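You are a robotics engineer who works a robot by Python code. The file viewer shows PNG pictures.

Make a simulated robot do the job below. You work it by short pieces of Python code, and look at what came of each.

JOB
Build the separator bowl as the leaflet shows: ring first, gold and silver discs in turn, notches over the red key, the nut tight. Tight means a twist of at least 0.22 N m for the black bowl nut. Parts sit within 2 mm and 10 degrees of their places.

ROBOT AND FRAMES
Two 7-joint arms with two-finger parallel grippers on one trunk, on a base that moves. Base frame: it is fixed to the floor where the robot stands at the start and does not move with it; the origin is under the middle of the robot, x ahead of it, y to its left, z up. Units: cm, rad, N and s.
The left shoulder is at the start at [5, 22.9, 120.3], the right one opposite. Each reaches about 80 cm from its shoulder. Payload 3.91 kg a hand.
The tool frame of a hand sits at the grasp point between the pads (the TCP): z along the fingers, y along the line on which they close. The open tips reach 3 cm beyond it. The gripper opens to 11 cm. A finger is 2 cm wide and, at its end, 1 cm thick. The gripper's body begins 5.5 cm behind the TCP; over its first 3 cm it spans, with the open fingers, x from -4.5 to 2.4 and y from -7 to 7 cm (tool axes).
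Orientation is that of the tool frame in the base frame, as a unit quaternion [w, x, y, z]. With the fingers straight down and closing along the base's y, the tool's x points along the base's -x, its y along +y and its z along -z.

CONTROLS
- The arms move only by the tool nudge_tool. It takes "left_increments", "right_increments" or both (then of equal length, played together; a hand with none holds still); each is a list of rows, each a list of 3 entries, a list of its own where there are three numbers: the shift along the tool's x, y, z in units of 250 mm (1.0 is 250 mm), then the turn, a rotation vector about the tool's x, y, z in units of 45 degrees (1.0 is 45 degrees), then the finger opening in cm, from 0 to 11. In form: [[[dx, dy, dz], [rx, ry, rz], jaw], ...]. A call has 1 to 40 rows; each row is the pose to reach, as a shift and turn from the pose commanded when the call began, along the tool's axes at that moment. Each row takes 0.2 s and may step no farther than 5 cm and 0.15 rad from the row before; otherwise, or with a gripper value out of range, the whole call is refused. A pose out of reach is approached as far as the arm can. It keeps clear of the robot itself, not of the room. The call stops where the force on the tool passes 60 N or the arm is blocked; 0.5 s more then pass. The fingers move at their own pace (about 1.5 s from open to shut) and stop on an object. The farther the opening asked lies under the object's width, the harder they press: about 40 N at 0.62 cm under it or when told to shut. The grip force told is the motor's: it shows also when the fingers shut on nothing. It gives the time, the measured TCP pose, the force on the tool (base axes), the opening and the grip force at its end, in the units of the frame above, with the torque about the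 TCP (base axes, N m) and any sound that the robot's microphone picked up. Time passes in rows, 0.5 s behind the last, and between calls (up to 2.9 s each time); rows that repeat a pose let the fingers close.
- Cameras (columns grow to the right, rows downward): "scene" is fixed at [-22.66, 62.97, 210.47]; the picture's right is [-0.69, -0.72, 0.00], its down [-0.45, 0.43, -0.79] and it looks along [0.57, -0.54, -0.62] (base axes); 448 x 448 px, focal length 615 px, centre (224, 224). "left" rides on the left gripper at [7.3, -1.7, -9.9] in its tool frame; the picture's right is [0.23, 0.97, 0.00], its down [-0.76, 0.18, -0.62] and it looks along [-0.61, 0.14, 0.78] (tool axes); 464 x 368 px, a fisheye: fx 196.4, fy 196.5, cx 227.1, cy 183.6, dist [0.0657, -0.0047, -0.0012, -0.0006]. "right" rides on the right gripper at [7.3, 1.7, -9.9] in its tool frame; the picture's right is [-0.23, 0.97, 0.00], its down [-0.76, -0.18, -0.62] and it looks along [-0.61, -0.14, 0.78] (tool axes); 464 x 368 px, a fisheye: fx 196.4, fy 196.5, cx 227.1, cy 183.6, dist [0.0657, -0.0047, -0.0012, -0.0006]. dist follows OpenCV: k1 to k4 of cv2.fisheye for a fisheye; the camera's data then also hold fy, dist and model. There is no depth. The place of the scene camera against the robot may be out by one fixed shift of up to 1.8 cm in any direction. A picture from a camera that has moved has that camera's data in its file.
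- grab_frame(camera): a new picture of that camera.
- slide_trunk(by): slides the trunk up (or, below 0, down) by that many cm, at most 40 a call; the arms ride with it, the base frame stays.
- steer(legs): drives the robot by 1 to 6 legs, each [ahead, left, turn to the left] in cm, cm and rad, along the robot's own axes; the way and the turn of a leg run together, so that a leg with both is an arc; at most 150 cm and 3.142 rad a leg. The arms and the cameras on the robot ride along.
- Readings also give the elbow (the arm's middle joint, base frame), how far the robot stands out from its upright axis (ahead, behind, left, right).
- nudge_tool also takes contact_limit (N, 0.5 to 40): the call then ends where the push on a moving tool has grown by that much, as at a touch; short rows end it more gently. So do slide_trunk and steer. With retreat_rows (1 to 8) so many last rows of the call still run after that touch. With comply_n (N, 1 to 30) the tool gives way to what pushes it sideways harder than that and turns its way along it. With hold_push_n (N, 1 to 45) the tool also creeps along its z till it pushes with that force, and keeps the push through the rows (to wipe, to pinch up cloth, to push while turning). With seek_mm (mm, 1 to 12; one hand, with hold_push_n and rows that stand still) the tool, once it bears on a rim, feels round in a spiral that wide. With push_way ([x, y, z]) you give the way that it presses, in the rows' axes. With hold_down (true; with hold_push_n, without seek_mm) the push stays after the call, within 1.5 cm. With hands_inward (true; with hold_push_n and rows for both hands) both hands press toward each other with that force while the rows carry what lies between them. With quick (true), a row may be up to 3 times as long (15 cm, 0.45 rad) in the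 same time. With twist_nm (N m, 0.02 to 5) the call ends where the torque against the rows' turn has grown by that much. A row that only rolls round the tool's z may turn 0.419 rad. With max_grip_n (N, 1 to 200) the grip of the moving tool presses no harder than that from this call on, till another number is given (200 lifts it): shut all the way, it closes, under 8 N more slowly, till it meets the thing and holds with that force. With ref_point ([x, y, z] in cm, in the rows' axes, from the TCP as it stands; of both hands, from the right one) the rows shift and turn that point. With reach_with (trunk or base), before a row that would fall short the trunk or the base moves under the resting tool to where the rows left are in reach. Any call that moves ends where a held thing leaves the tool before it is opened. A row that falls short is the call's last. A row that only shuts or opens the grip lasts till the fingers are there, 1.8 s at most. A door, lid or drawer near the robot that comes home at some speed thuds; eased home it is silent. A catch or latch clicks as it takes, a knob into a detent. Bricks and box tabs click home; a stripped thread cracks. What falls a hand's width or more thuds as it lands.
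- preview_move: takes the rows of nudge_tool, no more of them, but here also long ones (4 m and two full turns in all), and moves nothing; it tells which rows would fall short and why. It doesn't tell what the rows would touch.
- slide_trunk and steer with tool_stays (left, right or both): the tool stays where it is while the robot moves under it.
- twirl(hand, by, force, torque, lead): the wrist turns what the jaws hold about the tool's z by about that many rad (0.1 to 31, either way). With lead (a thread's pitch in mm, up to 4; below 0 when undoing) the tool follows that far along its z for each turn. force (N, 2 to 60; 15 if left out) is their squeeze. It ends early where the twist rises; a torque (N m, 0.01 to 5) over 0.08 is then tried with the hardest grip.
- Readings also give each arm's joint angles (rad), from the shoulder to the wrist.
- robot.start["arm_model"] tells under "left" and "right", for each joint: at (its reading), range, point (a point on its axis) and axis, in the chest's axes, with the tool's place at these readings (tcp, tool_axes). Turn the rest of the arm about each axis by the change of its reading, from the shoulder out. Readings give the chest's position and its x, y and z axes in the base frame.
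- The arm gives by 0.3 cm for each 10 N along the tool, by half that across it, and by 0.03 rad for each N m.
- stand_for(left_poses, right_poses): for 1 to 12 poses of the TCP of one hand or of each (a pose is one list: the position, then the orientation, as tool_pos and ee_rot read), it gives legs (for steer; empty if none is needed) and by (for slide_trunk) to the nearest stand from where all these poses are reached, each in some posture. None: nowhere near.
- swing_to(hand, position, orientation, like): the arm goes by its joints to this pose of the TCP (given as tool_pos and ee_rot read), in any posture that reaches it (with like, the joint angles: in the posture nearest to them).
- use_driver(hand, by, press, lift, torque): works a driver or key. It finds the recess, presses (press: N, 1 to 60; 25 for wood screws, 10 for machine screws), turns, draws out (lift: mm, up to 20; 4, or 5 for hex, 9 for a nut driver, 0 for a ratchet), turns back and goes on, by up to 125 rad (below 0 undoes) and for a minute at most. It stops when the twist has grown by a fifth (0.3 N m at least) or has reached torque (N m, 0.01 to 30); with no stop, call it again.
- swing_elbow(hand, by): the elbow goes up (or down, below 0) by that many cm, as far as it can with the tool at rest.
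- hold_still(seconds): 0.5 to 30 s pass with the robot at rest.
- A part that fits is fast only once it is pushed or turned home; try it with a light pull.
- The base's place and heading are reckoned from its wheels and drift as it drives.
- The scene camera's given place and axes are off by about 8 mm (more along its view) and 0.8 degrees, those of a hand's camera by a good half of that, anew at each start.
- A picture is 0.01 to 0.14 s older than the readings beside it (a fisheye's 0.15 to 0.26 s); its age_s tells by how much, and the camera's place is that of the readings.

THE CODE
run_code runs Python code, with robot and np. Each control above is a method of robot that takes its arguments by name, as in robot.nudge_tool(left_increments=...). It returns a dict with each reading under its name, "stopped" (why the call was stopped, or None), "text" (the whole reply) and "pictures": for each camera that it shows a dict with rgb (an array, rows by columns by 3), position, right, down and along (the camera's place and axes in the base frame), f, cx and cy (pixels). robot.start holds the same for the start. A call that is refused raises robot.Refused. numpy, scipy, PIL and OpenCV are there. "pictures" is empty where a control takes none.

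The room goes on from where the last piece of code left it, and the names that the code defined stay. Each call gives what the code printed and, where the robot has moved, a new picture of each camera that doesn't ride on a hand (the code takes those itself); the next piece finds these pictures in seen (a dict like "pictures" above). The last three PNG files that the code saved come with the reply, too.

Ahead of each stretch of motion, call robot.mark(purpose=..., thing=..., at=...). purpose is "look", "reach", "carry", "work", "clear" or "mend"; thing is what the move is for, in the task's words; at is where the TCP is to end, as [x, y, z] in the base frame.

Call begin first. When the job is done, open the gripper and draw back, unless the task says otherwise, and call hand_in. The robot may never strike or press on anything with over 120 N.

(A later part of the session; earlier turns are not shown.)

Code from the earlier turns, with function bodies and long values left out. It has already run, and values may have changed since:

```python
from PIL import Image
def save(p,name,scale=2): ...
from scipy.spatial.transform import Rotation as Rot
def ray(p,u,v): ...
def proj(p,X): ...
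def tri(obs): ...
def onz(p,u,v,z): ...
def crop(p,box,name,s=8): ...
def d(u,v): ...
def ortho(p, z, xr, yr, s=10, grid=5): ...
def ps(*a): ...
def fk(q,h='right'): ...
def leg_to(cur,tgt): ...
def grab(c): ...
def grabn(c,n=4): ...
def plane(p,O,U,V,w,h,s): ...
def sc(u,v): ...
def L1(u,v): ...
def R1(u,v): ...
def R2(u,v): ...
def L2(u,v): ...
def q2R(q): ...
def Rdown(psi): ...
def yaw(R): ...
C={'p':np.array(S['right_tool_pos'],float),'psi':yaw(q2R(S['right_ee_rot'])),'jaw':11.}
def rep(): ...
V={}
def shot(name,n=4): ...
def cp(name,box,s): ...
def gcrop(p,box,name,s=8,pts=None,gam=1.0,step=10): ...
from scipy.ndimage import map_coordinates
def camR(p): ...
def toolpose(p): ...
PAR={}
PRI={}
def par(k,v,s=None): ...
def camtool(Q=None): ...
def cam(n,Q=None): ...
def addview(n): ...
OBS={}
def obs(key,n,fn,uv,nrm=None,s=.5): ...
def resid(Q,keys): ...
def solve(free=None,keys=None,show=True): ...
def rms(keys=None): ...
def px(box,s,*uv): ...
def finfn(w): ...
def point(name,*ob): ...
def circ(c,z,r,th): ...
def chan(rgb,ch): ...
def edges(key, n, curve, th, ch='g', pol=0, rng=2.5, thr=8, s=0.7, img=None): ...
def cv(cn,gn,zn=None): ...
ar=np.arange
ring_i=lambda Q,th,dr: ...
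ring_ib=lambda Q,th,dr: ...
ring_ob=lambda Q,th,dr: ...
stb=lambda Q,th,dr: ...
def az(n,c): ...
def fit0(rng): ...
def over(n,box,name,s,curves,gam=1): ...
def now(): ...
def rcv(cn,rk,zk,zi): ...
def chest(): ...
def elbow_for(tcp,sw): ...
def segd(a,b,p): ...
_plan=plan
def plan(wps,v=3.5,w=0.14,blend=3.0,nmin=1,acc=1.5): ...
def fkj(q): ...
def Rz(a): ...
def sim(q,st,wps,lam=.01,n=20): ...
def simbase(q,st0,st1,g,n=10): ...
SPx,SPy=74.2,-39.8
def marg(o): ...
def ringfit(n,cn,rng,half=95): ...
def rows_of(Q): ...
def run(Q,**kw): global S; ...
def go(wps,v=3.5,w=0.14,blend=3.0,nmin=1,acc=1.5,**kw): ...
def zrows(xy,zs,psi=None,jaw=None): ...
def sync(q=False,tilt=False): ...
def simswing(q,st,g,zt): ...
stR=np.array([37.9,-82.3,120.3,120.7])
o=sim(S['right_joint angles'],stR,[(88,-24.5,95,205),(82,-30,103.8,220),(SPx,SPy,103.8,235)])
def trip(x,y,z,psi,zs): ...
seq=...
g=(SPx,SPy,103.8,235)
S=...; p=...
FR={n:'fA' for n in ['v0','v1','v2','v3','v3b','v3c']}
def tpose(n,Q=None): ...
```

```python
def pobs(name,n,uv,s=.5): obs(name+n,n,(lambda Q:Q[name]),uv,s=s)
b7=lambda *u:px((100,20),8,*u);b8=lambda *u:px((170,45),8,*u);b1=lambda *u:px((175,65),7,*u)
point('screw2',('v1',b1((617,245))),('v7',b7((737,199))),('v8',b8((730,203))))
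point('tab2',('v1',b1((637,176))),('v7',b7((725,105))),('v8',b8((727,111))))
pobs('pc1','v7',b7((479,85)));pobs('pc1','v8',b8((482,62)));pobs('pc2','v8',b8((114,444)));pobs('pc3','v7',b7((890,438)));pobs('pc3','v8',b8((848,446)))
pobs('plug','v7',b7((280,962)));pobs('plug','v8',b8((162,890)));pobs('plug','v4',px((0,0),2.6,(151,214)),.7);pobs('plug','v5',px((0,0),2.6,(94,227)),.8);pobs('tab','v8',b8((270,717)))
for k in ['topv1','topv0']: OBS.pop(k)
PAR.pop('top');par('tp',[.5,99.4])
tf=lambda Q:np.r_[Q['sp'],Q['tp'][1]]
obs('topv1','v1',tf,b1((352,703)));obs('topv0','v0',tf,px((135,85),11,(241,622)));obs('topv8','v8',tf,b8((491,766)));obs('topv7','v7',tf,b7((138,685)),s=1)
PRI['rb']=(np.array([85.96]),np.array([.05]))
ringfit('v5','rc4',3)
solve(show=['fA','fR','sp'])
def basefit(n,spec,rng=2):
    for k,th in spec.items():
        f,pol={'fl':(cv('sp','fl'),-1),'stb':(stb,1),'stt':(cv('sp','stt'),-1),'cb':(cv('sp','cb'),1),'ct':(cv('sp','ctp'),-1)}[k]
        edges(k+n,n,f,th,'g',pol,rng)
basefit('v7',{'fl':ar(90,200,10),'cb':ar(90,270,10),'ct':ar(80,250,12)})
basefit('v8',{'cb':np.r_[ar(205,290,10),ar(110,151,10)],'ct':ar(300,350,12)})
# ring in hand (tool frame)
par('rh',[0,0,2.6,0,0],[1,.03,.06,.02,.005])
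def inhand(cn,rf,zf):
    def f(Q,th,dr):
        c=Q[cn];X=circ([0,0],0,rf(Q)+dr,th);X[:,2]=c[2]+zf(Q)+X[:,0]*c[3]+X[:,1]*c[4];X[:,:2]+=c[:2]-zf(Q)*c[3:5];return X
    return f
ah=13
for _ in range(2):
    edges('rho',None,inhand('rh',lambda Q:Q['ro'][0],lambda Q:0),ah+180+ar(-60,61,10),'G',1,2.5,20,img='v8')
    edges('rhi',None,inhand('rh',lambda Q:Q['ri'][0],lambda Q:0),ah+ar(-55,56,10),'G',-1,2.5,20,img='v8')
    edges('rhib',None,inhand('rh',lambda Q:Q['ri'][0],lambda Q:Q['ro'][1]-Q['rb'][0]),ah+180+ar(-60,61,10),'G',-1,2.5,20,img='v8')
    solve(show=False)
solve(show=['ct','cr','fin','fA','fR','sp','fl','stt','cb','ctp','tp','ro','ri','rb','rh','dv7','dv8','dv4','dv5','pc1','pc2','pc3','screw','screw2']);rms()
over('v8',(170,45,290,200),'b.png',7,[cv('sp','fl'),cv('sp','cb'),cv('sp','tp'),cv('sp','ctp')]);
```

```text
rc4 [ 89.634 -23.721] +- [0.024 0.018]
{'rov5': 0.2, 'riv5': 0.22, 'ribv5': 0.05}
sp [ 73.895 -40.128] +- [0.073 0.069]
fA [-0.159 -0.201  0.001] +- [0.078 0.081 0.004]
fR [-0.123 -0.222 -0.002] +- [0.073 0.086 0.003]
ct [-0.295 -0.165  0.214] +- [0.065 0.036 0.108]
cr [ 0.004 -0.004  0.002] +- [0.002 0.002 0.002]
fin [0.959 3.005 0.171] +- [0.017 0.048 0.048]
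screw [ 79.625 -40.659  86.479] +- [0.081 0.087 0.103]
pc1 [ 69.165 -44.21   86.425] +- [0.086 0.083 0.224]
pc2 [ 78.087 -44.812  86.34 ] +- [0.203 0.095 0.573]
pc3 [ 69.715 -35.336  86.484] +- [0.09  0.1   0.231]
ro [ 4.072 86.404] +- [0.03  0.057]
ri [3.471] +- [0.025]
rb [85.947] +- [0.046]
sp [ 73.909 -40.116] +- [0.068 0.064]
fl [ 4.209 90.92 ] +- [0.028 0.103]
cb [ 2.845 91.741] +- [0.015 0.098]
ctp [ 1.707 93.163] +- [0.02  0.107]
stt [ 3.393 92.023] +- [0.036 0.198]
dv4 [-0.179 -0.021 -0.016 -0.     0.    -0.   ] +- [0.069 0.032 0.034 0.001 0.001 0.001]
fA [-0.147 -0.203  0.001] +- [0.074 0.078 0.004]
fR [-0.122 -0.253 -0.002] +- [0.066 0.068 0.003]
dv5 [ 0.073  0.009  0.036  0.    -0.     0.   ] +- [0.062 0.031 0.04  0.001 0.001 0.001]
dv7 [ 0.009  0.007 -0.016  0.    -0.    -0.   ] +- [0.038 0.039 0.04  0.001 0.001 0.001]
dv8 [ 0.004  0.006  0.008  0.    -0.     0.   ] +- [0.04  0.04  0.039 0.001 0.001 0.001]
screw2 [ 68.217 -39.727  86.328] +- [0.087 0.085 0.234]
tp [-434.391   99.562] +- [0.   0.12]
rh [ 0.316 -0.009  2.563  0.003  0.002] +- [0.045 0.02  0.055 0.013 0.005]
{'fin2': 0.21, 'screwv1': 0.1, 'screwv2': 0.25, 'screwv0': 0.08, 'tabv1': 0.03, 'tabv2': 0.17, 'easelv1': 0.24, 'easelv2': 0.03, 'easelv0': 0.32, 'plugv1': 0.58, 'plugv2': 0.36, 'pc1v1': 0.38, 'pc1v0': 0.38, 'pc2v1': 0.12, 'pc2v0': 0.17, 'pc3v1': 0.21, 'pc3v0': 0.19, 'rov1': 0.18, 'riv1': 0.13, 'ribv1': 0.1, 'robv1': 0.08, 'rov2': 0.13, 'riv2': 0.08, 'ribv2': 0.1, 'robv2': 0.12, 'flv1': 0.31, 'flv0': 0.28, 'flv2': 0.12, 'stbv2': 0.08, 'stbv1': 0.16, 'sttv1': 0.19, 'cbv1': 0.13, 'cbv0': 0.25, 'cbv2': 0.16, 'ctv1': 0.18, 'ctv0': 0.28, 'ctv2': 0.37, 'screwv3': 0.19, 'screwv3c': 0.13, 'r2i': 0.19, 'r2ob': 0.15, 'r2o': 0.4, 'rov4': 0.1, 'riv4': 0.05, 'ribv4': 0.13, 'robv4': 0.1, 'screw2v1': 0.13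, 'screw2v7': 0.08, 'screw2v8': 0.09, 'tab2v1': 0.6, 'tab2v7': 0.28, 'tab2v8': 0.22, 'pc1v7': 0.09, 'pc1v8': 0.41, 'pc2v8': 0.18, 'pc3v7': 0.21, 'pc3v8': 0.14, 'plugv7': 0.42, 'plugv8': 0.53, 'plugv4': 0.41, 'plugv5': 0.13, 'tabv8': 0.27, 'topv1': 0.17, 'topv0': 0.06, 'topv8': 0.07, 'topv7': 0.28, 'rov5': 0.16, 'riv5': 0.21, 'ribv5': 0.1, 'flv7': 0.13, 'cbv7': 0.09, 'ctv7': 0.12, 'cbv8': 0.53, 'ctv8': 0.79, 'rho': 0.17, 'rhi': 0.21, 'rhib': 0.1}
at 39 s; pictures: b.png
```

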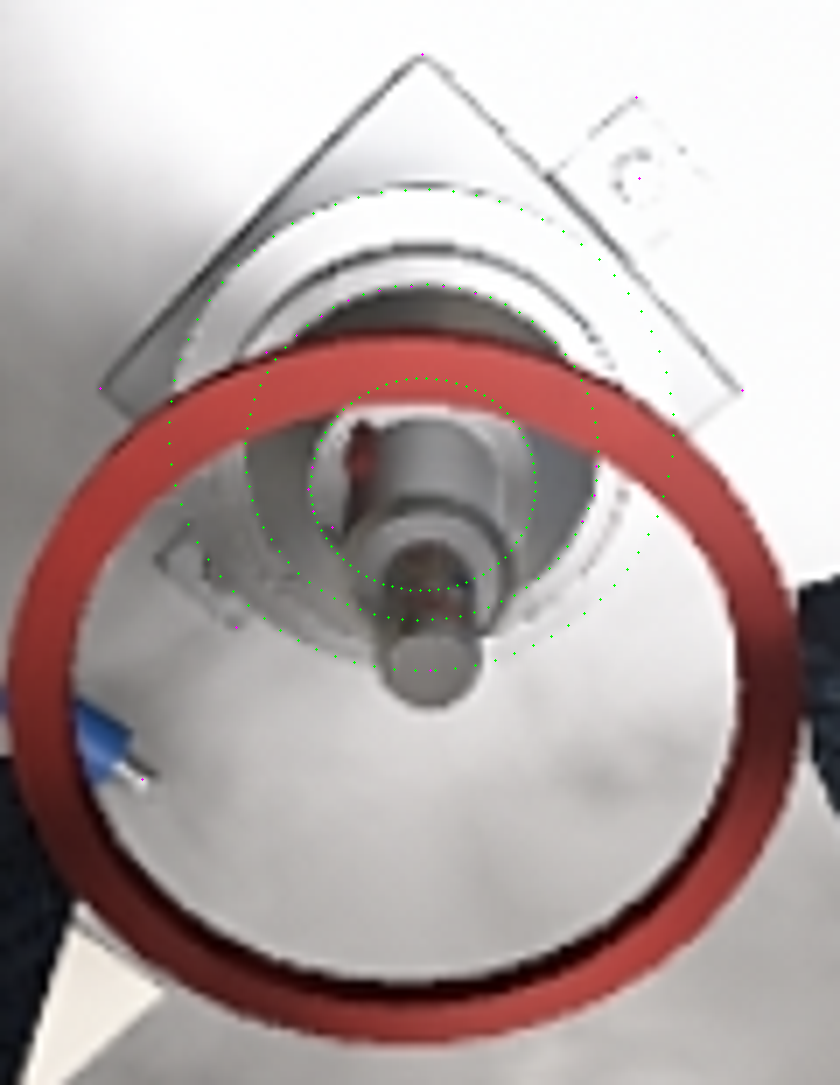

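```python
PAR['tp'][0]=.5;PRI['tp']=(np.array([.5,99.5]),np.array([.05,2]))
for n in ['v4','v7']: PRI['d'+n]=(np.zeros(6),np.array([.15]*3+[.002,.002,.005]))
def plan(wps,v=3.5,w=0.14,blend=3.0,nmin=1,acc=1.5):
    Q=_plan(wps,v,w,blend,nmin,acc)
    if acc and len(Q)>1:   # ease out, so that the hand is at rest in the picture
        last=Q[-1].copy();dl=Q[-2]-last;dl[4]=0;Q=np.vstack([Q[:-1],last+.12*dl,last+.015*dl,last])
    return Q
T=PAR['sp']-(tpose('v8')[1]@np.r_[PAR['rh'][:2],3])[:2];print(T)
go([((*T,101),None,None),((*T,95.25),None,None)],v=2.2)
p=shot('v9');print(toolpose(p)[0]);addview('v9')
over('v9',(150,70,310,230),'b.png',7,[cv('sp','fl'),cv('sp','cb'),cv('sp','tp'),cv('sp','ctp')],gam=.8);
```

```text
[ 74.094 -39.846]
t 40.4 stopped None pos [74.11, -39.61, 95.33] meas-cmd [0.016 0.236 0.08 ] yaw 234.62 cmd 235.00 tilt [-0.049 -0.154]
  F [-0.7, -0.7, 0.1] T [0.02, 0.03, 0.02] w 8.04 gf 9.8 q [1.696, 1.859, -1.854, 1.871, -1.649, 1.426, -1.969] elbow [87.9, -66.02, 119.12] chest z 120.28
   {"right joints allow a turn about the tool's z of": [4.887, -1.047]}
[ 74.17  -39.639  95.231]
at 40 s; pictures: scene, b.png
```

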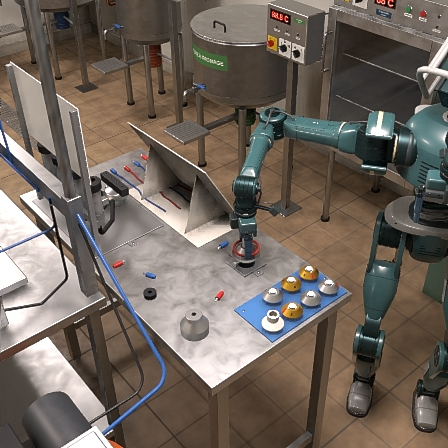

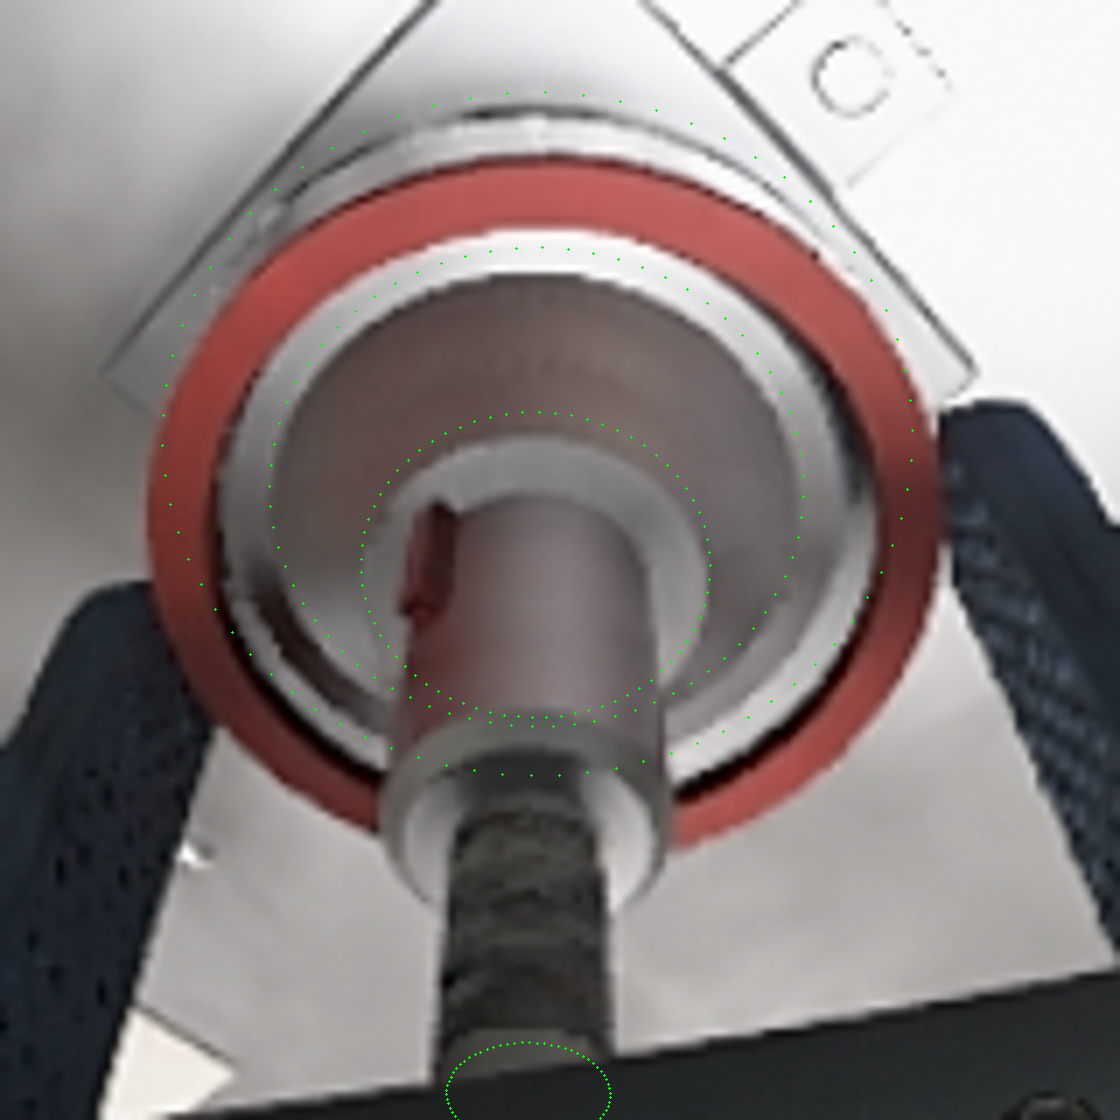

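```python
PRI['dv8']=(np.zeros(6),np.array([.4,.4,.1,.003,.003,.004]))
b9=lambda *u:px((150,70),7,*u)
pobs('screw2','v9',b9((851,78)));pobs('pc2','v9',b9((103,374)));pobs('pc3','v9',b9((978,372)))
solve(show=['sp'])
for _ in range(2):
    basefit('v9',{'cb':ar(150,330,10),'ct':ar(150,330,10),'fl':ar(215,280,10)});solve(show=False)
solve(show=['ct','cr','fA','fR','sp','fl','stt','cb','ctp','tp','ro','ri','rh','dv9','dv8']);rms([k for k in OBS if k.endswith('v9')])
t,R=tpose('v9');print('ring centre',t+R@PAR['rh'][:3])
c9=cam('v9')
def oncyl(c,uv,r,cen=None):
    cen=PAR['sp'] if cen is None else cen
    o,dd=ray(c,*uv);q=o[:2]-cen[:2];a=dd[:2]@dd[:2];b=q@dd[:2];s=(-b-np.sqrt(b*b-a*(q@q-r*r)))/a;X=o+s*dd
    return round(np.degrees(np.arctan2(X[1]-cen[1],X[0]-cen[0]))%360,1),round(X[2],2)
def pol(c,uv,z,cen=None):
    cen=PAR['sp'] if cen is None else cen
    X=onz(c,*uv,z)[:2]-cen[:2];return round(float(np.degrees(np.arctan2(X[1],X[0]))%360),1),round(float(np.hypot(*X)),3)
for uv in [(535,492),(600,510),(422,512),(442,498),(460,512)]: print(uv,pol(c9,b9(uv)[0],PAR['ctp'][1]))
print('plate angle',np.degrees(np.arctan2(*(PAR['screw']-PAR['screw2'])[1::-1])),np.degrees(np.arctan2(*(PAR['pc2']-PAR['pc1'])[1::-1])))
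sp=PAR['sp'];th=ar(0,360,10)
gcrop(V['v9'],(195,125,265,230),'a.png',11,[proj(c9,np.vstack([circ(sp,PAR['ctp'][1],1.1,th),circ(sp,96.9,1.1,th)])),proj(c9,np.vstack([circ(sp,97.2,.9,th),circ(sp,97.2,.55,th)]))],gam=.7);
```

```text
sp [ 74.143 -39.913] +- [0.073 0.073]
ct [-0.321 -0.163  0.265] +- [0.065 0.037 0.109]
cr [ 0.004 -0.004  0.003] +- [0.002 0.002 0.002]
ro [ 4.056 86.408] +- [0.031 0.057]
ri [3.459] +- [0.026]
sp [ 74.12  -39.954] +- [0.059 0.058]
fl [ 4.194 90.889] +- [0.026 0.1  ]
cb [ 2.84  91.713] +- [0.015 0.097]
ctp [ 1.698 93.123] +- [0.017 0.104]
stt [ 3.38  91.995] +- [0.034 0.194]
fA [ 0.052 -0.067  0.   ] +- [0.071 0.079 0.004]
fR [ 0.093 -0.185 -0.001] +- [0.095 0.119 0.003]
dv8 [ 0.195  0.155  0.011  0.001 -0.001  0.001] +- [0.06  0.059 0.078 0.003 0.002 0.003]
tp [ 0.5   99.518] +- [0.05  0.123]
rh [ 0.315 -0.009  2.565  0.002  0.002] +- [0.046 0.02  0.055 0.013 0.005]
dv9 [-0.004  0.002 -0.001 -0.     0.     0.   ] +- [0.039 0.039 0.037 0.001 0.001 0.001]
{'screw2v9': 0.18, 'pc2v9': 0.25, 'pc3v9': 0.21, 'cbv9': 0.12, 'ctv9': 0.3, 'flv9': 0.18}
ring centre [ 73.989 -39.902  92.665]
(535, 492) (220.0, 1.138)
(600, 510) (187.3, 1.145)
(422, 512) (269.6, 1.403)
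(442, 498) (259.6, 1.375)
(460, 512) (257.7, 1.156)
plate angle -4.738327092051549 -3.799827341637173
at 40 s; pictures: a.png
```

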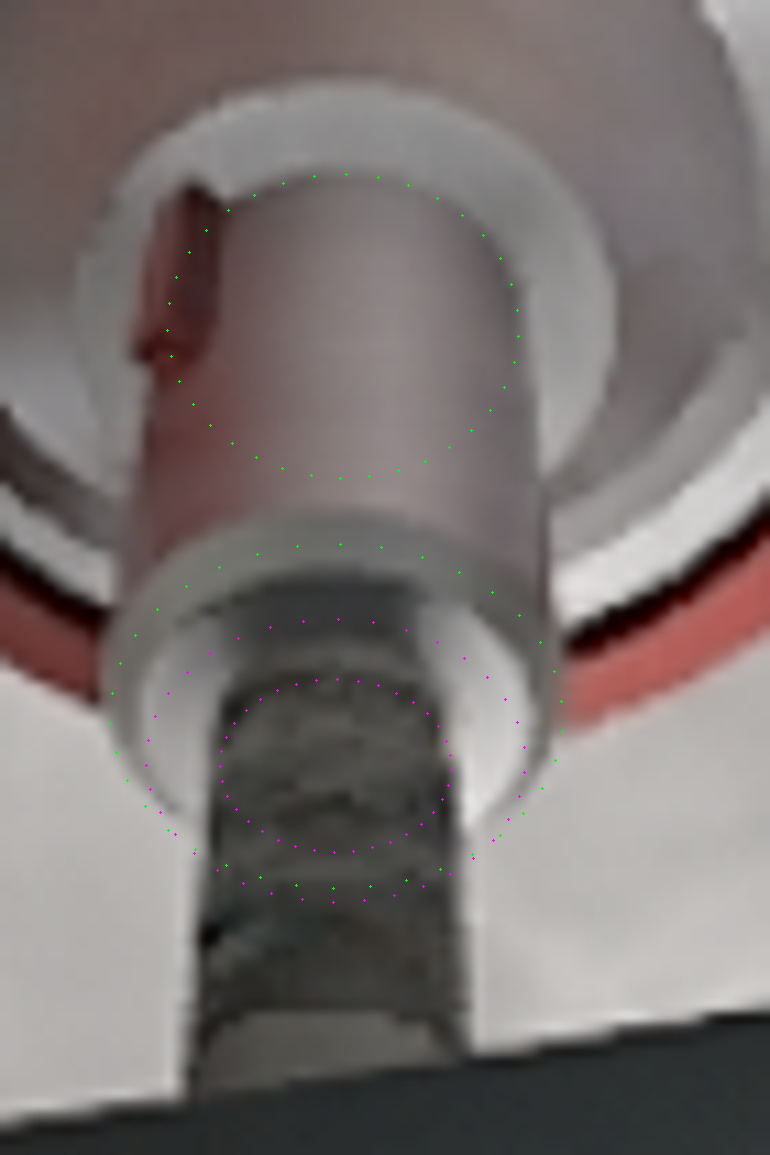

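```python
dxy=PAR['sp']-(t+R@PAR['rh'][:3])[:2];T=C['p'][:2]+dxy
run(zrows(T,[95.2,95.05,94.85,94.65,94.45,94.3,94.18,94.08,94.0,93.95]),contact_limit=3)
p=shot('v10');print(toolpose(p)[0]);addview('v10')
over('v10',(150,70,310,230),'b.png',7,[cv('sp','fl'),cv('sp','cb'),cv('sp','ctp')],gam=.8);
```

```text
t 43.2 stopped stopped in row 10 (right hand): the force on the tool changed by as much as was asked; the commanded pose now lies on the row's line, as far along as the tool got pos [74.29, -39.69, 94.04] meas-cmd [0.064 0.208 0.09 ] yaw 234.51 cmd 235.00 tilt [-0.204 -0.105]
  F [-1.0, 1.2, 0.3] T [0.0, 0.03, -0.01] w 8.04 gf 9.5 q [1.674, 1.855, -1.878, 1.862, -1.656, 1.381, -1.972] elbow [88.25, -65.69, 119.15] chest z 120.27
   {"right joints allow a turn about the tool's z of": [4.887, -0.873], 'stopped in row 10 (right hand)': "the force on the tool changed by as much as was asked; the commanded pose now lies on the row's line, as far along as the tool got"}
sync [0.128 0.214 0.155] -0.45 tilt [-0.048 -0.234]
[ 74.354 -39.684  94.105]
at 43 s; pictures: scene, b.png
```

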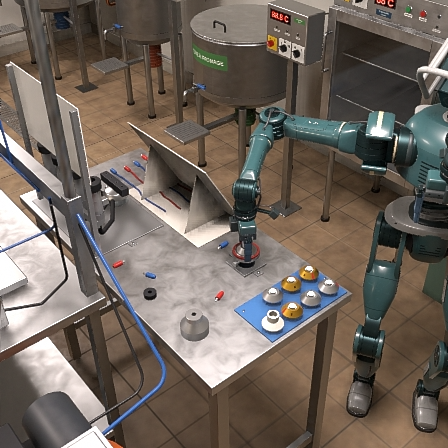

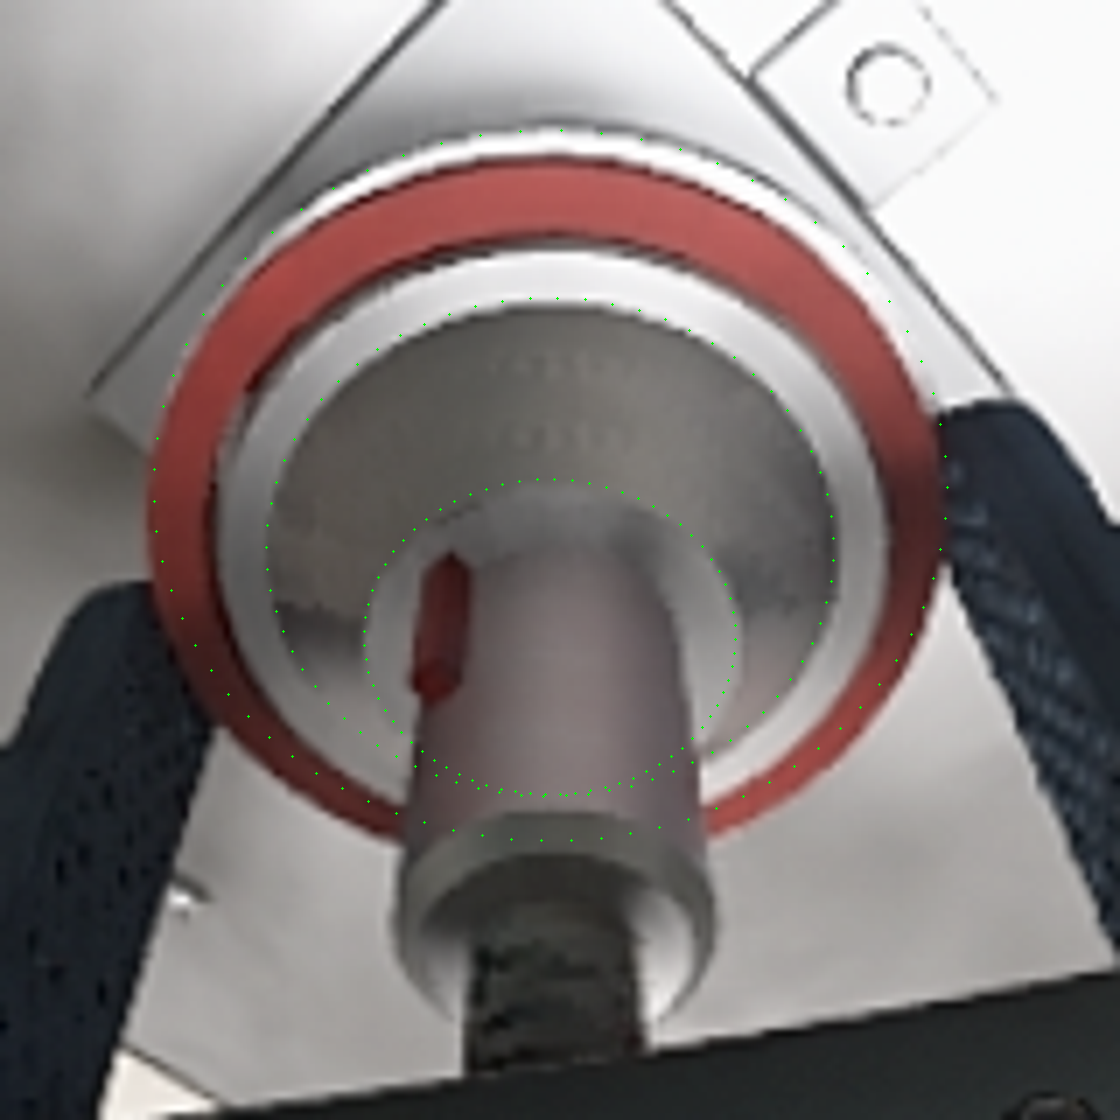

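```python
bd=lambda *u:px((290,0),7,*u)
print('s1 peg',tri([(cam('v1'),*bd((430,797))[0]),(cam('v7'),*px((0,0),2,(580,11))[0]),(cam('v8'),*px((0,0),2.6,(925,127))[0]),(cam('v0'),*px((0,0),2.4,(585,349))[0])]))
c1=cam('v1')
def fitc(c,uvs,z):
    X=np.array([onz(c,*u,z) for u in uvs])[:,:2]
    s_=np.linalg.lstsq(np.c_[2*X,np.ones(len(X))],(X**2).sum(1),rcond=None)[0];return s_[:2],round(float(np.sqrt(s_[2]+s_[:2]@s_[:2])),3)
for z in (86.5,87,87.5,88,88.5,89,89.5):
    print(z,fitc(c1,bd((178,410),(320,248),(315,567),(215,295),(220,520),(420,300)),z),fitc(c1,bd((275,415),(368,316),(458,415),(368,522)),z),fitc(c1,bd((330,420),(375,365),(423,420),(375,472)),z))
gcrop(V['v0'],(215,50,320,190),'a.png',8);gcrop(V['v8'],(280,0,440,100),'b.png',8);
```

```text
s1 peg (array([ 57.798, -34.237,  89.822]), [0.19337637698229743, 0.09689423560974944, 0.12631462700409188, 0.09985376010412388])
86.5 (array([ 56.638, -41.083]), 3.149) (array([ 55.722, -40.571]), 2.084) (array([ 55.534, -40.542]), 1.074)
87 (array([ 56.875, -41.213]), 3.091) (array([ 55.976, -40.71 ]), 2.046) (array([ 55.791, -40.681]), 1.054)
87.5 (array([ 57.111, -41.342]), 3.034) (array([ 56.229, -40.848]), 2.008) (array([ 56.048, -40.82 ]), 1.034)
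88 (array([ 57.347, -41.471]), 2.976) (array([ 56.482, -40.987]), 1.97) (array([ 56.304, -40.96 ]), 1.014)
88.5 (array([ 57.583, -41.6  ]), 2.918) (array([ 56.735, -41.125]), 1.931) (array([ 56.561, -41.099]), 0.995)
89 (array([ 57.82 , -41.729]), 2.86) (array([ 56.988, -41.264]), 1.893) (array([ 56.817, -41.238]), 0.975)
89.5 (array([ 58.056, -41.858]), 2.802) (array([ 57.241, -41.402]), 1.855) (array([ 57.074, -41.377]), 0.955)
at 43 s; pictures: a.png, b.png
```

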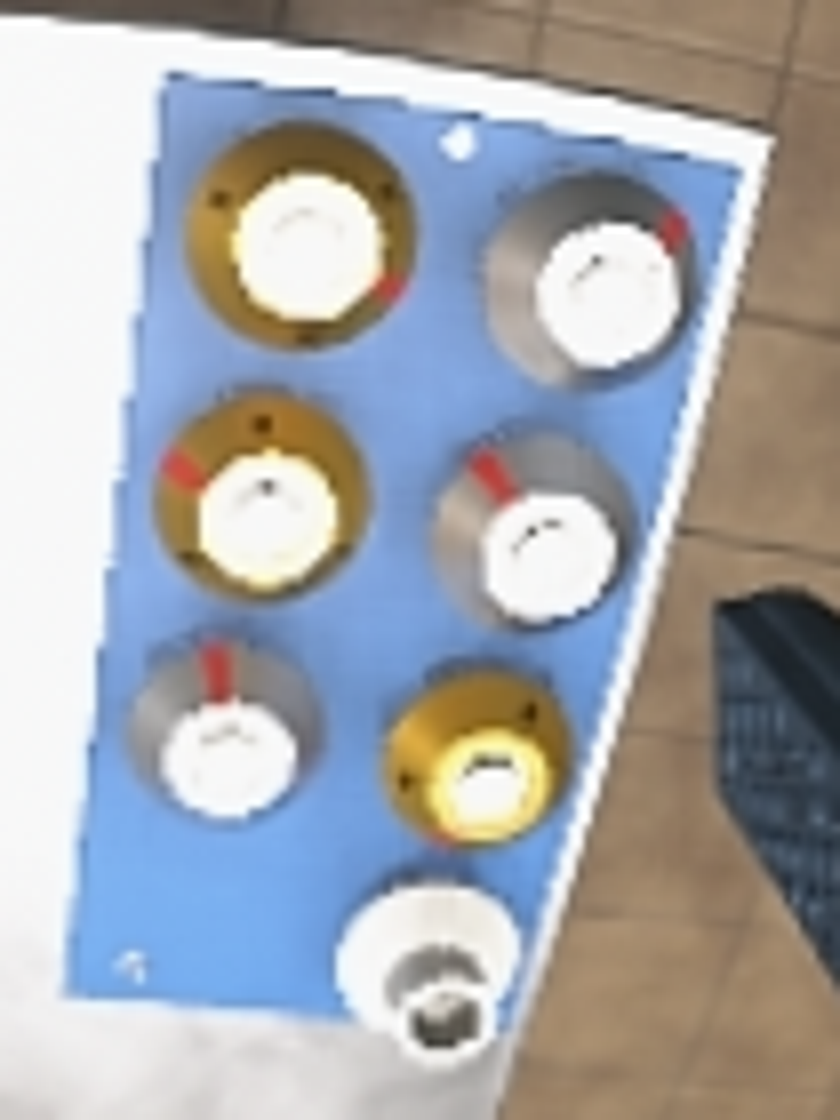

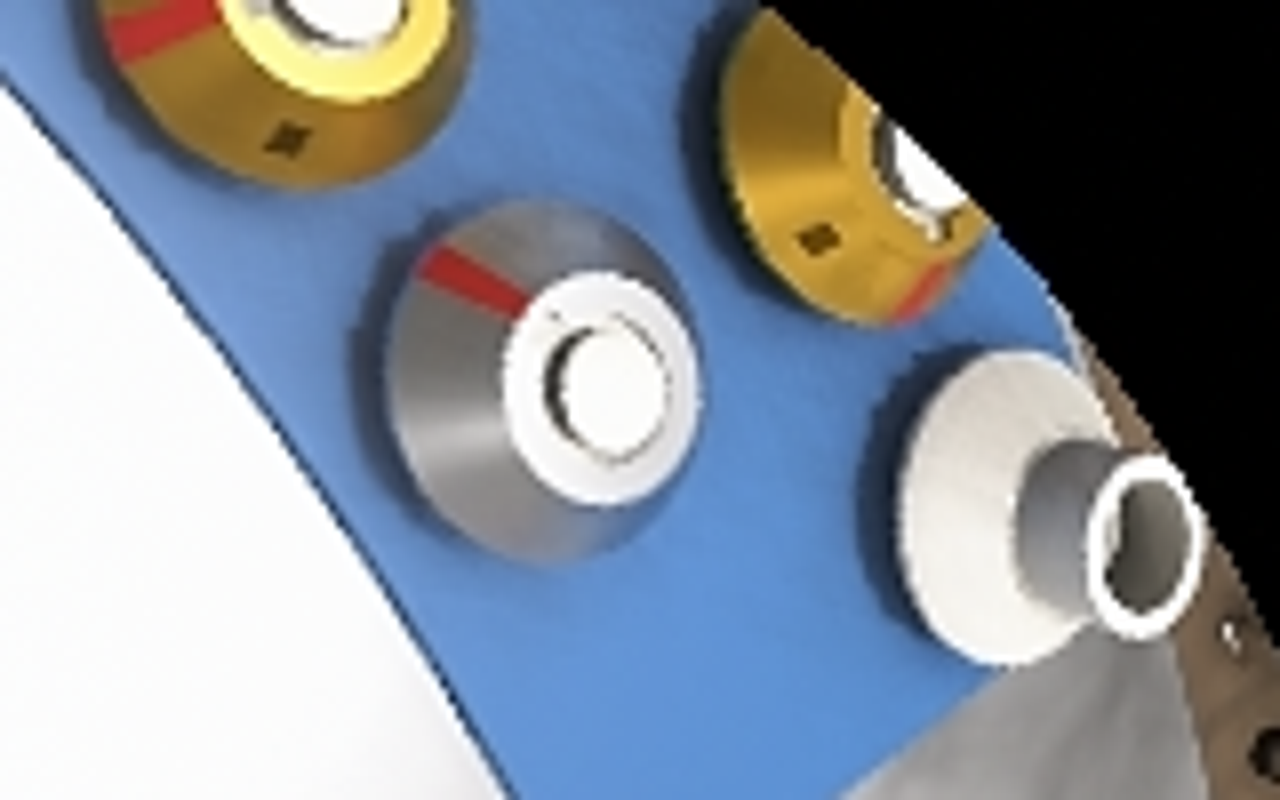

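```python
b0=lambda *u:px((215,50),8,*u)
init={'g3':((307,245),(390,290)),'g2':((267,518),(181,469)),'s1':((229,760),(217,672)),'s3':((608,294),(673,230)),'s2':((549,555),(494,476)),'g1':((489,785),(445,838))}
par('drim',[3.0,87.65]);par('dtop',[1.85,89.3]);c0=cam('v0')
for k,(a,b) in init.items(): par(k,onz(c0,*b0(a)[0],89.3)[:2])
def discfit(k,n,rng,full=False):
    a=az(n,PAR[k]);q=cam(n)['position']-np.r_[PAR[k],88];el=np.degrees(np.arctan2(q[2],np.hypot(*q[:2])))
    h=170 if el>62 else 110
    edges(k+'rim'+n,n,cv(k,'drim'),a+ar(-h,h+1,15),'R',-1,rng,12,s=1)
    edges(k+'top'+n,n,cv(k,'dtop'),a+ar(-h,h+1,20),'g',-1,rng,25,s=1)
dv={'v0':list(init),'v1':list(init),'v7':['s1'],'v8':['s1','g2','g1']}
for rng in (3,2):
    for n,ks in dv.items():
        for k in ks: discfit(k,n,rng)
    solve(list(init)+['drim','dtop'],[k for k in OBS if k[:2] in init],show=False)
solve(show=['ct','cr','sp','fA','drim','dtop']+list(init));rms([k for k in OBS if k[:2] in init])
def stripe(c,rgb,rim,top,rngs=(0,360)):
    th=ar(rngs[0],rngs[1],.5);a=rgb.astype(float);I=(a[...,0]-a[...,1])/(a[...,0]+a[...,1]+20)
    A_=rim(PAR,th,0);B_=top(PAR,th,0)
    v=np.mean([map_coordinates(I,proj(c,A_*(1-f)+B_*f).T[::-1],order=1) for f in np.linspace(.2,.75,8)],0)
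    j=v.argmax();dd=(th-th[j]+180)%360-180;bg=np.median(v[(abs(dd)>14)&(abs(dd)<30)]);w=np.clip((v-bg)/(v[j]-bg)-.3,0,.4)*(abs(dd)<16)
    return round(float((th[j]+w@dd/w.sum())%360),1),round(float(w.sum()/.4*.5),1),round(float(v[j]-bg),2)
for n,ks in dv.items():
    for k in ks: print(n,k,stripe(cam(n),V[n]['rgb'],cv(k,'drim'),cv(k,'dtop')))
over('v1',(290,0,420,160),'a.png',7,[cv(k,g) for k in init for g in('drim','dtop')]);
```

```text
ct [-0.317 -0.159  0.263] +- [0.065 0.036 0.104]
cr [ 0.005 -0.004  0.003] +- [0.002 0.002 0.002]
sp [ 74.118 -39.956] +- [0.059 0.058]
fA [ 0.051 -0.054  0.001] +- [0.07  0.076 0.003]
drim [ 2.872 87.566] +- [0.021 0.201]
dtop [ 1.828 89.458] +- [0.015 0.194]
g3 [ 56.777 -48.797] +- [0.086 0.098]
g2 [ 57.268 -41.49 ] +- [0.082 0.097]
s1 [ 57.769 -34.194] +- [0.084 0.108]
s3 [ 48.955 -48.235] +- [0.106 0.122]
s2 [ 49.459 -40.924] +- [0.105 0.118]
g1 [ 49.929 -33.587] +- [0.113 0.129]
{'g3rimv0': 0.6, 'g3topv0': 0.24, 'g2rimv0': 0.99, 'g2topv0': 0.22, 's1rimv0': 0.61, 's1topv0': 0.22, 's3rimv0': 0.79, 's3topv0': 0.3, 's2rimv0': 0.66, 's2topv0': 0.26, 'g1rimv0': 0.55, 'g1topv0': 0.27, 'g3rimv1': 0.8, 'g3topv1': 0.12, 'g2rimv1': 0.21, 'g2topv1': 0.2, 's1rimv1': 0.46, 's1topv1': 0.16, 's3rimv1': 0.31, 's2rimv1': 0.35, 's2topv1': 0.14, 'g1rimv1': 0.48, 'g1topv1': 0.22, 's1rimv7': 0.36, 's1topv7': 0.18, 's1rimv8': 0.61, 's1topv8': 0.21, 'g2rimv8': 0.36, 'g2topv8': 0.13, 'g1rimv8': 0.53, 'g1topv8': 0.58, 's3topv1': 0.19}
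v0 g3 (155.4, 17.3, 0.2)
v0 g2 (337.0, 18.6, 0.25)
v0 s1 (279.7, 18.5, 0.36)
v0 s3 (222.5, 19.7, 0.31)
v0 s2 (310.0, 17.4, 0.37)
v0 g1 (241.0, 7.9, 0.03)
v1 g3 (157.0, 15.8, 0.17)
v1 g2 (336.3, 14.5, 0.35)
v1 s1 (279.1, 15.6, 0.48)
v1 s3 (51.9, 23.9, 0.01)
v1 s2 (309.5, 15.3, 0.5)
v1 g1 (71.2, 23.4, 0.11)
v7 s1 (27.7, 23.8, 0.01)
v8 s1 (278.8, 15.5, 0.5)
v8 g2 (336.5, 14.5, 0.45)
v8 g1 (71.4, 20.7, 0.2)
at 43 s; pictures: a.png
```

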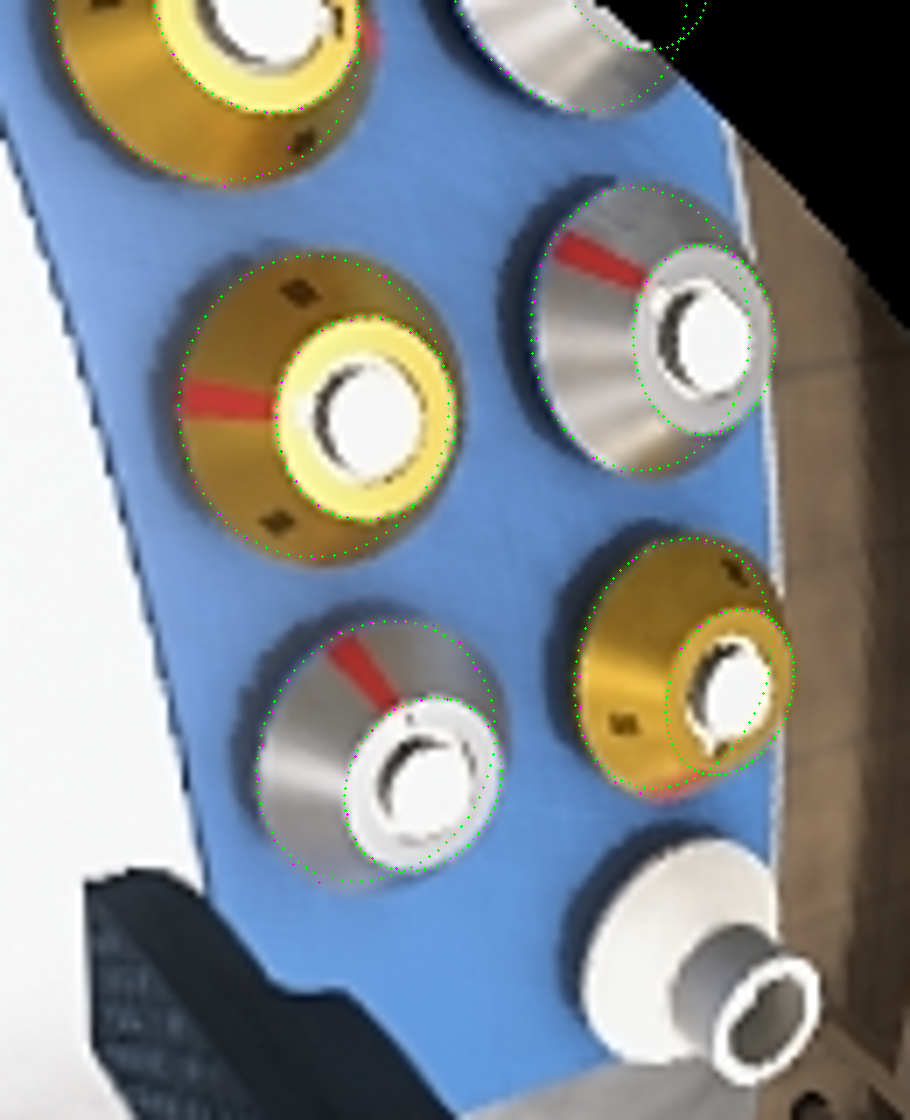

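```python
def fl(a): return [float(x) for x in a]
robot.mark(purpose='clear',thing='ring',at=fl([*C['p'][:2],103.5]))
run(zrows(C['p'],[C['p'][2]],None,9.0))
p=shot('v11',2);gcrop(p,(150,70,310,230),'b.png',5,gam=.8)
robot.mark(purpose='reach',thing='gold disc',at=fl([*PAR['g2'],90.5]))
go([((*C['p'][:2],104.2),None,None),((66,-40.7,103.5),270,7.2),((*PAR['g2'],93.5),303,7.0)],blend=2)
p=shot('v12');print(toolpose(p)[0]);addview('v12');save(p,'a.png',2.6)
```

```text
t 43.8 stopped None pos [74.29, -39.7, 94.04] meas-cmd [-0.064 -0.016 -0.065] yaw 234.51 cmd 235.00 tilt [-0.204 -0.105]
  F [0.5, -0.1, 0.3] T [-0.01, 0.01, 0.03] w 9.04 gf 0.1 q [1.674, 1.855, -1.878, 1.862, -1.656, 1.381, -1.972] elbow [88.25, -65.69, 119.15] chest z 120.27
   {'left_mean force': [-0.09, -0.19, -0.04], 'right_mean force': [-0.21, 0.31, 0.31], "right joints allow a turn about the tool's z of": [4.887, -0.873]}
t 46.8 stopped None pos [57.37, -41.51, 93.49] meas-cmd [ 0.102 -0.02  -0.01 ] yaw 302.36 cmd 303.00 tilt [-0.045  0.156]
  F [-0.4, 0.2, -0.1] T [-0.03, -0.01, -0.01] w 6.95 gf 0.1 q [1.52, 1.489, -1.784, 2.068, -1.703, 1.34, -2.581] elbow [82.6, -55.77, 119.53] chest z 120.29
   {"right joints allow a turn about the tool's z of": [5.585, -0.349]}
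[ 57.343 -41.486  93.381]
at 47 s; pictures: scene, b.png, a.png
```

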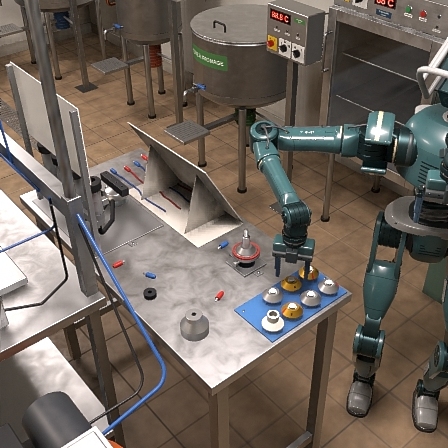

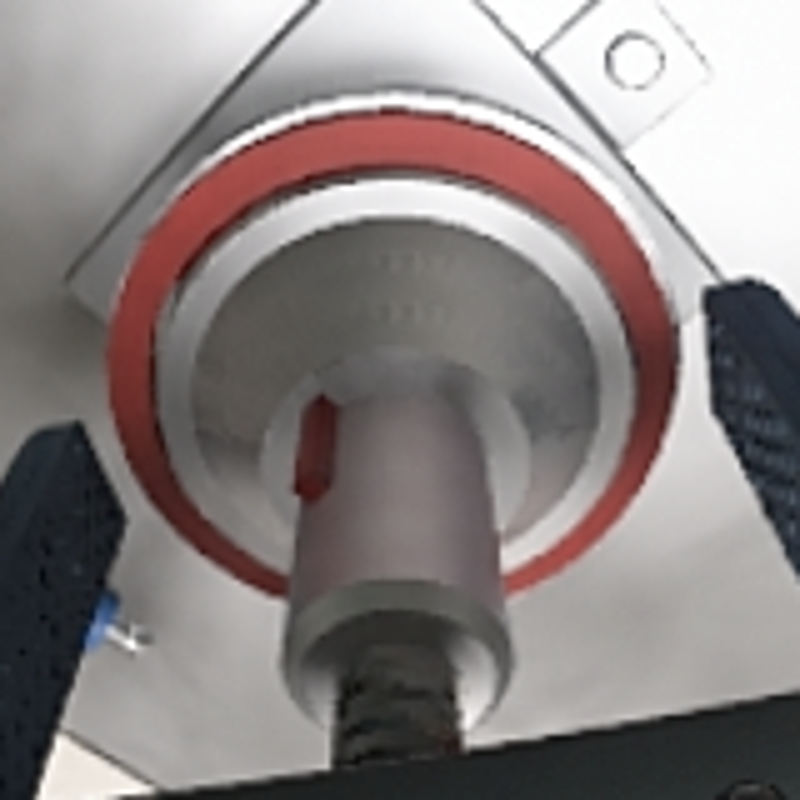

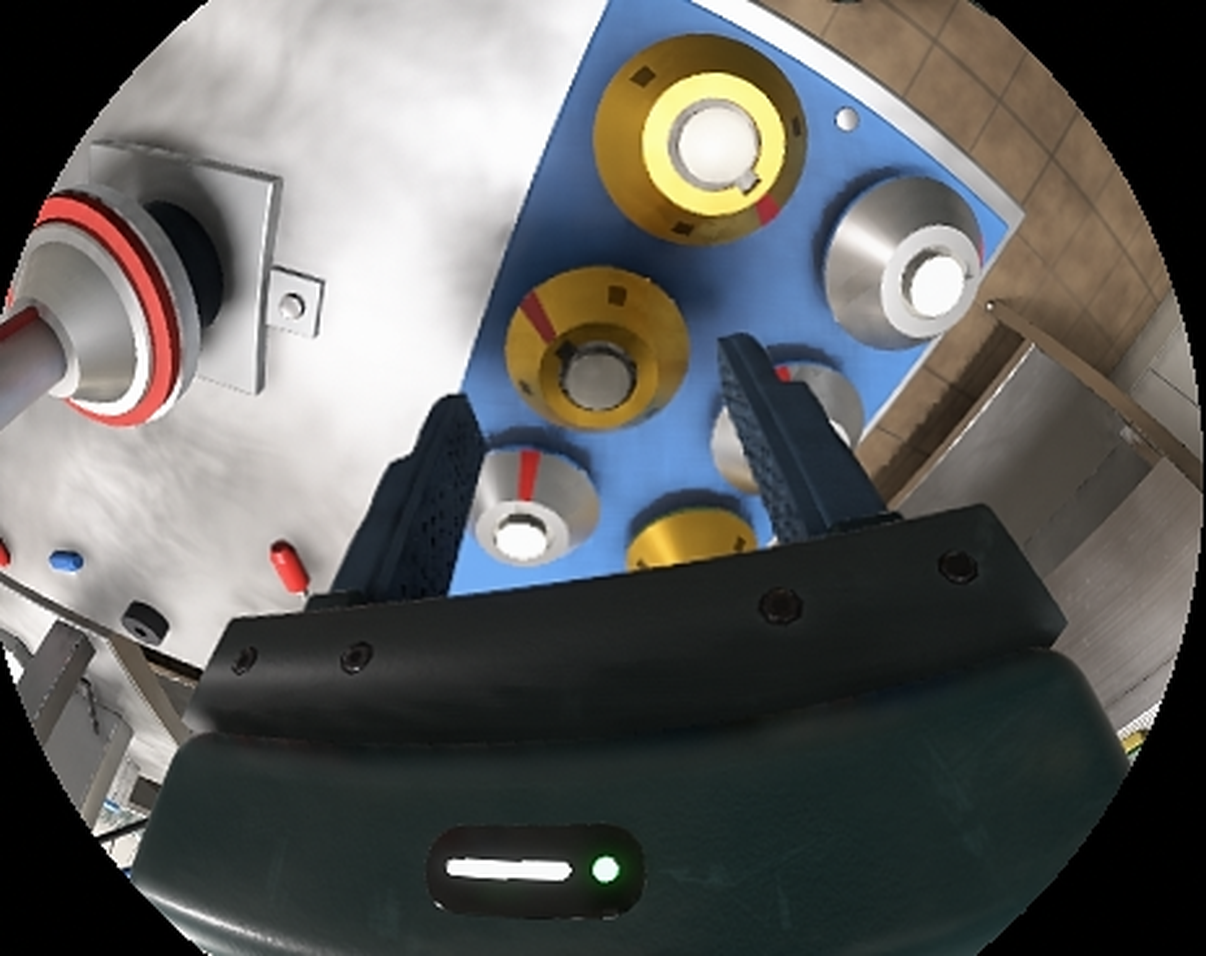

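```python
for k in [k for k in OBS if k[2:5]=='rim']: OBS.pop(k)
PAR['drim'][:]=[3.0,87.85]
def discfit(k,n,rng):
    a=az(n,PAR[k]);q=cam(n)['position']-np.r_[PAR[k],88];el=np.degrees(np.arctan2(q[2],np.hypot(*q[:2])))
    h=170 if el>65 else 120
    if k[0]=='g': edges(k+'rim'+n,n,cv(k,'drim'),a+ar(-h,h+1,12),'B',1,rng,25,s=.8)
    edges(k+'top'+n,n,cv(k,'dtop'),a+ar(-h,h+1,20),'g',-1,rng,25,s=.8)
pobs('screw2','v12',px((0,0),2.6,(289,306)),.7)
dv['v12']=['g2','g3','s3','s1']
for rng in (3,1.8):
    for n,ks in dv.items():
        for k in ks: discfit(k,n,rng)
    solve(show=False)
solve(show=['ct','cr','sp','fA','drim','dtop','dv12']+list(init));rms([k for k in OBS if k.endswith('v12')])
for k in dv['v12']: print(k,stripe(cam('v12'),V['v12']['rgb'],cv(k,'drim'),cv(k,'dtop')))
bore=lambda k:(lambda Q,th,dr:circ(Q[k],Q['dtop'][1],1.2+dr,th))
over('v12',(185,5,320,175),'a.png',7,[cv(k,g) for k in ['g2','g3'] for g in('drim','dtop')]+[bore('g2'),bore('g3')],gam=.8);
c=cam('v12');g=PAR['g3'];Image.fromarray(ortho(c,PAR['dtop'][1],(g[0]-2,g[0]+2),(g[1]-2,g[1]+2),200,0)).save('b.png')
```

```text
ct [-0.348 -0.139  0.29 ] +- [0.051 0.034 0.082]
cr [ 0.006 -0.003  0.003] +- [0.002 0.002 0.002]
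sp [ 74.133 -39.938] +- [0.04  0.047]
fA [ 0.038 -0.055  0.001] +- [0.063 0.067 0.002]
drim [ 3.051 87.486] +- [0.016 0.126]
dtop [ 1.82  89.219] +- [0.01  0.116]
g3 [ 56.704 -48.742] +- [0.042 0.055]
g2 [ 57.216 -41.418] +- [0.043 0.064]
s1 [ 57.723 -34.102] +- [0.046 0.077]
s3 [ 48.91  -48.222] +- [0.067 0.065]
s2 [ 49.372 -40.862] +- [0.071 0.08 ]
g1 [ 49.944 -33.592] +- [0.068 0.088]
dv12 [-0.005 -0.003  0.008 -0.    -0.     0.   ] +- [0.036 0.035 0.037 0.001 0.001 0.001]
{'screw2v12': 0.23, 'g2rimv12': 0.66, 'g3rimv12': 0.47, 'g3topv12': 0.35, 's3topv12': 0.16, 's1topv12': 0.13}
g2 (337.4, 12.9, 0.26)
g3 (156.6, 14.2, 0.39)
s3 (224.9, 17.7, 0.11)
s1 (281.1, 14.1, 0.54)
at 47 s; pictures: a.png, b.png
```

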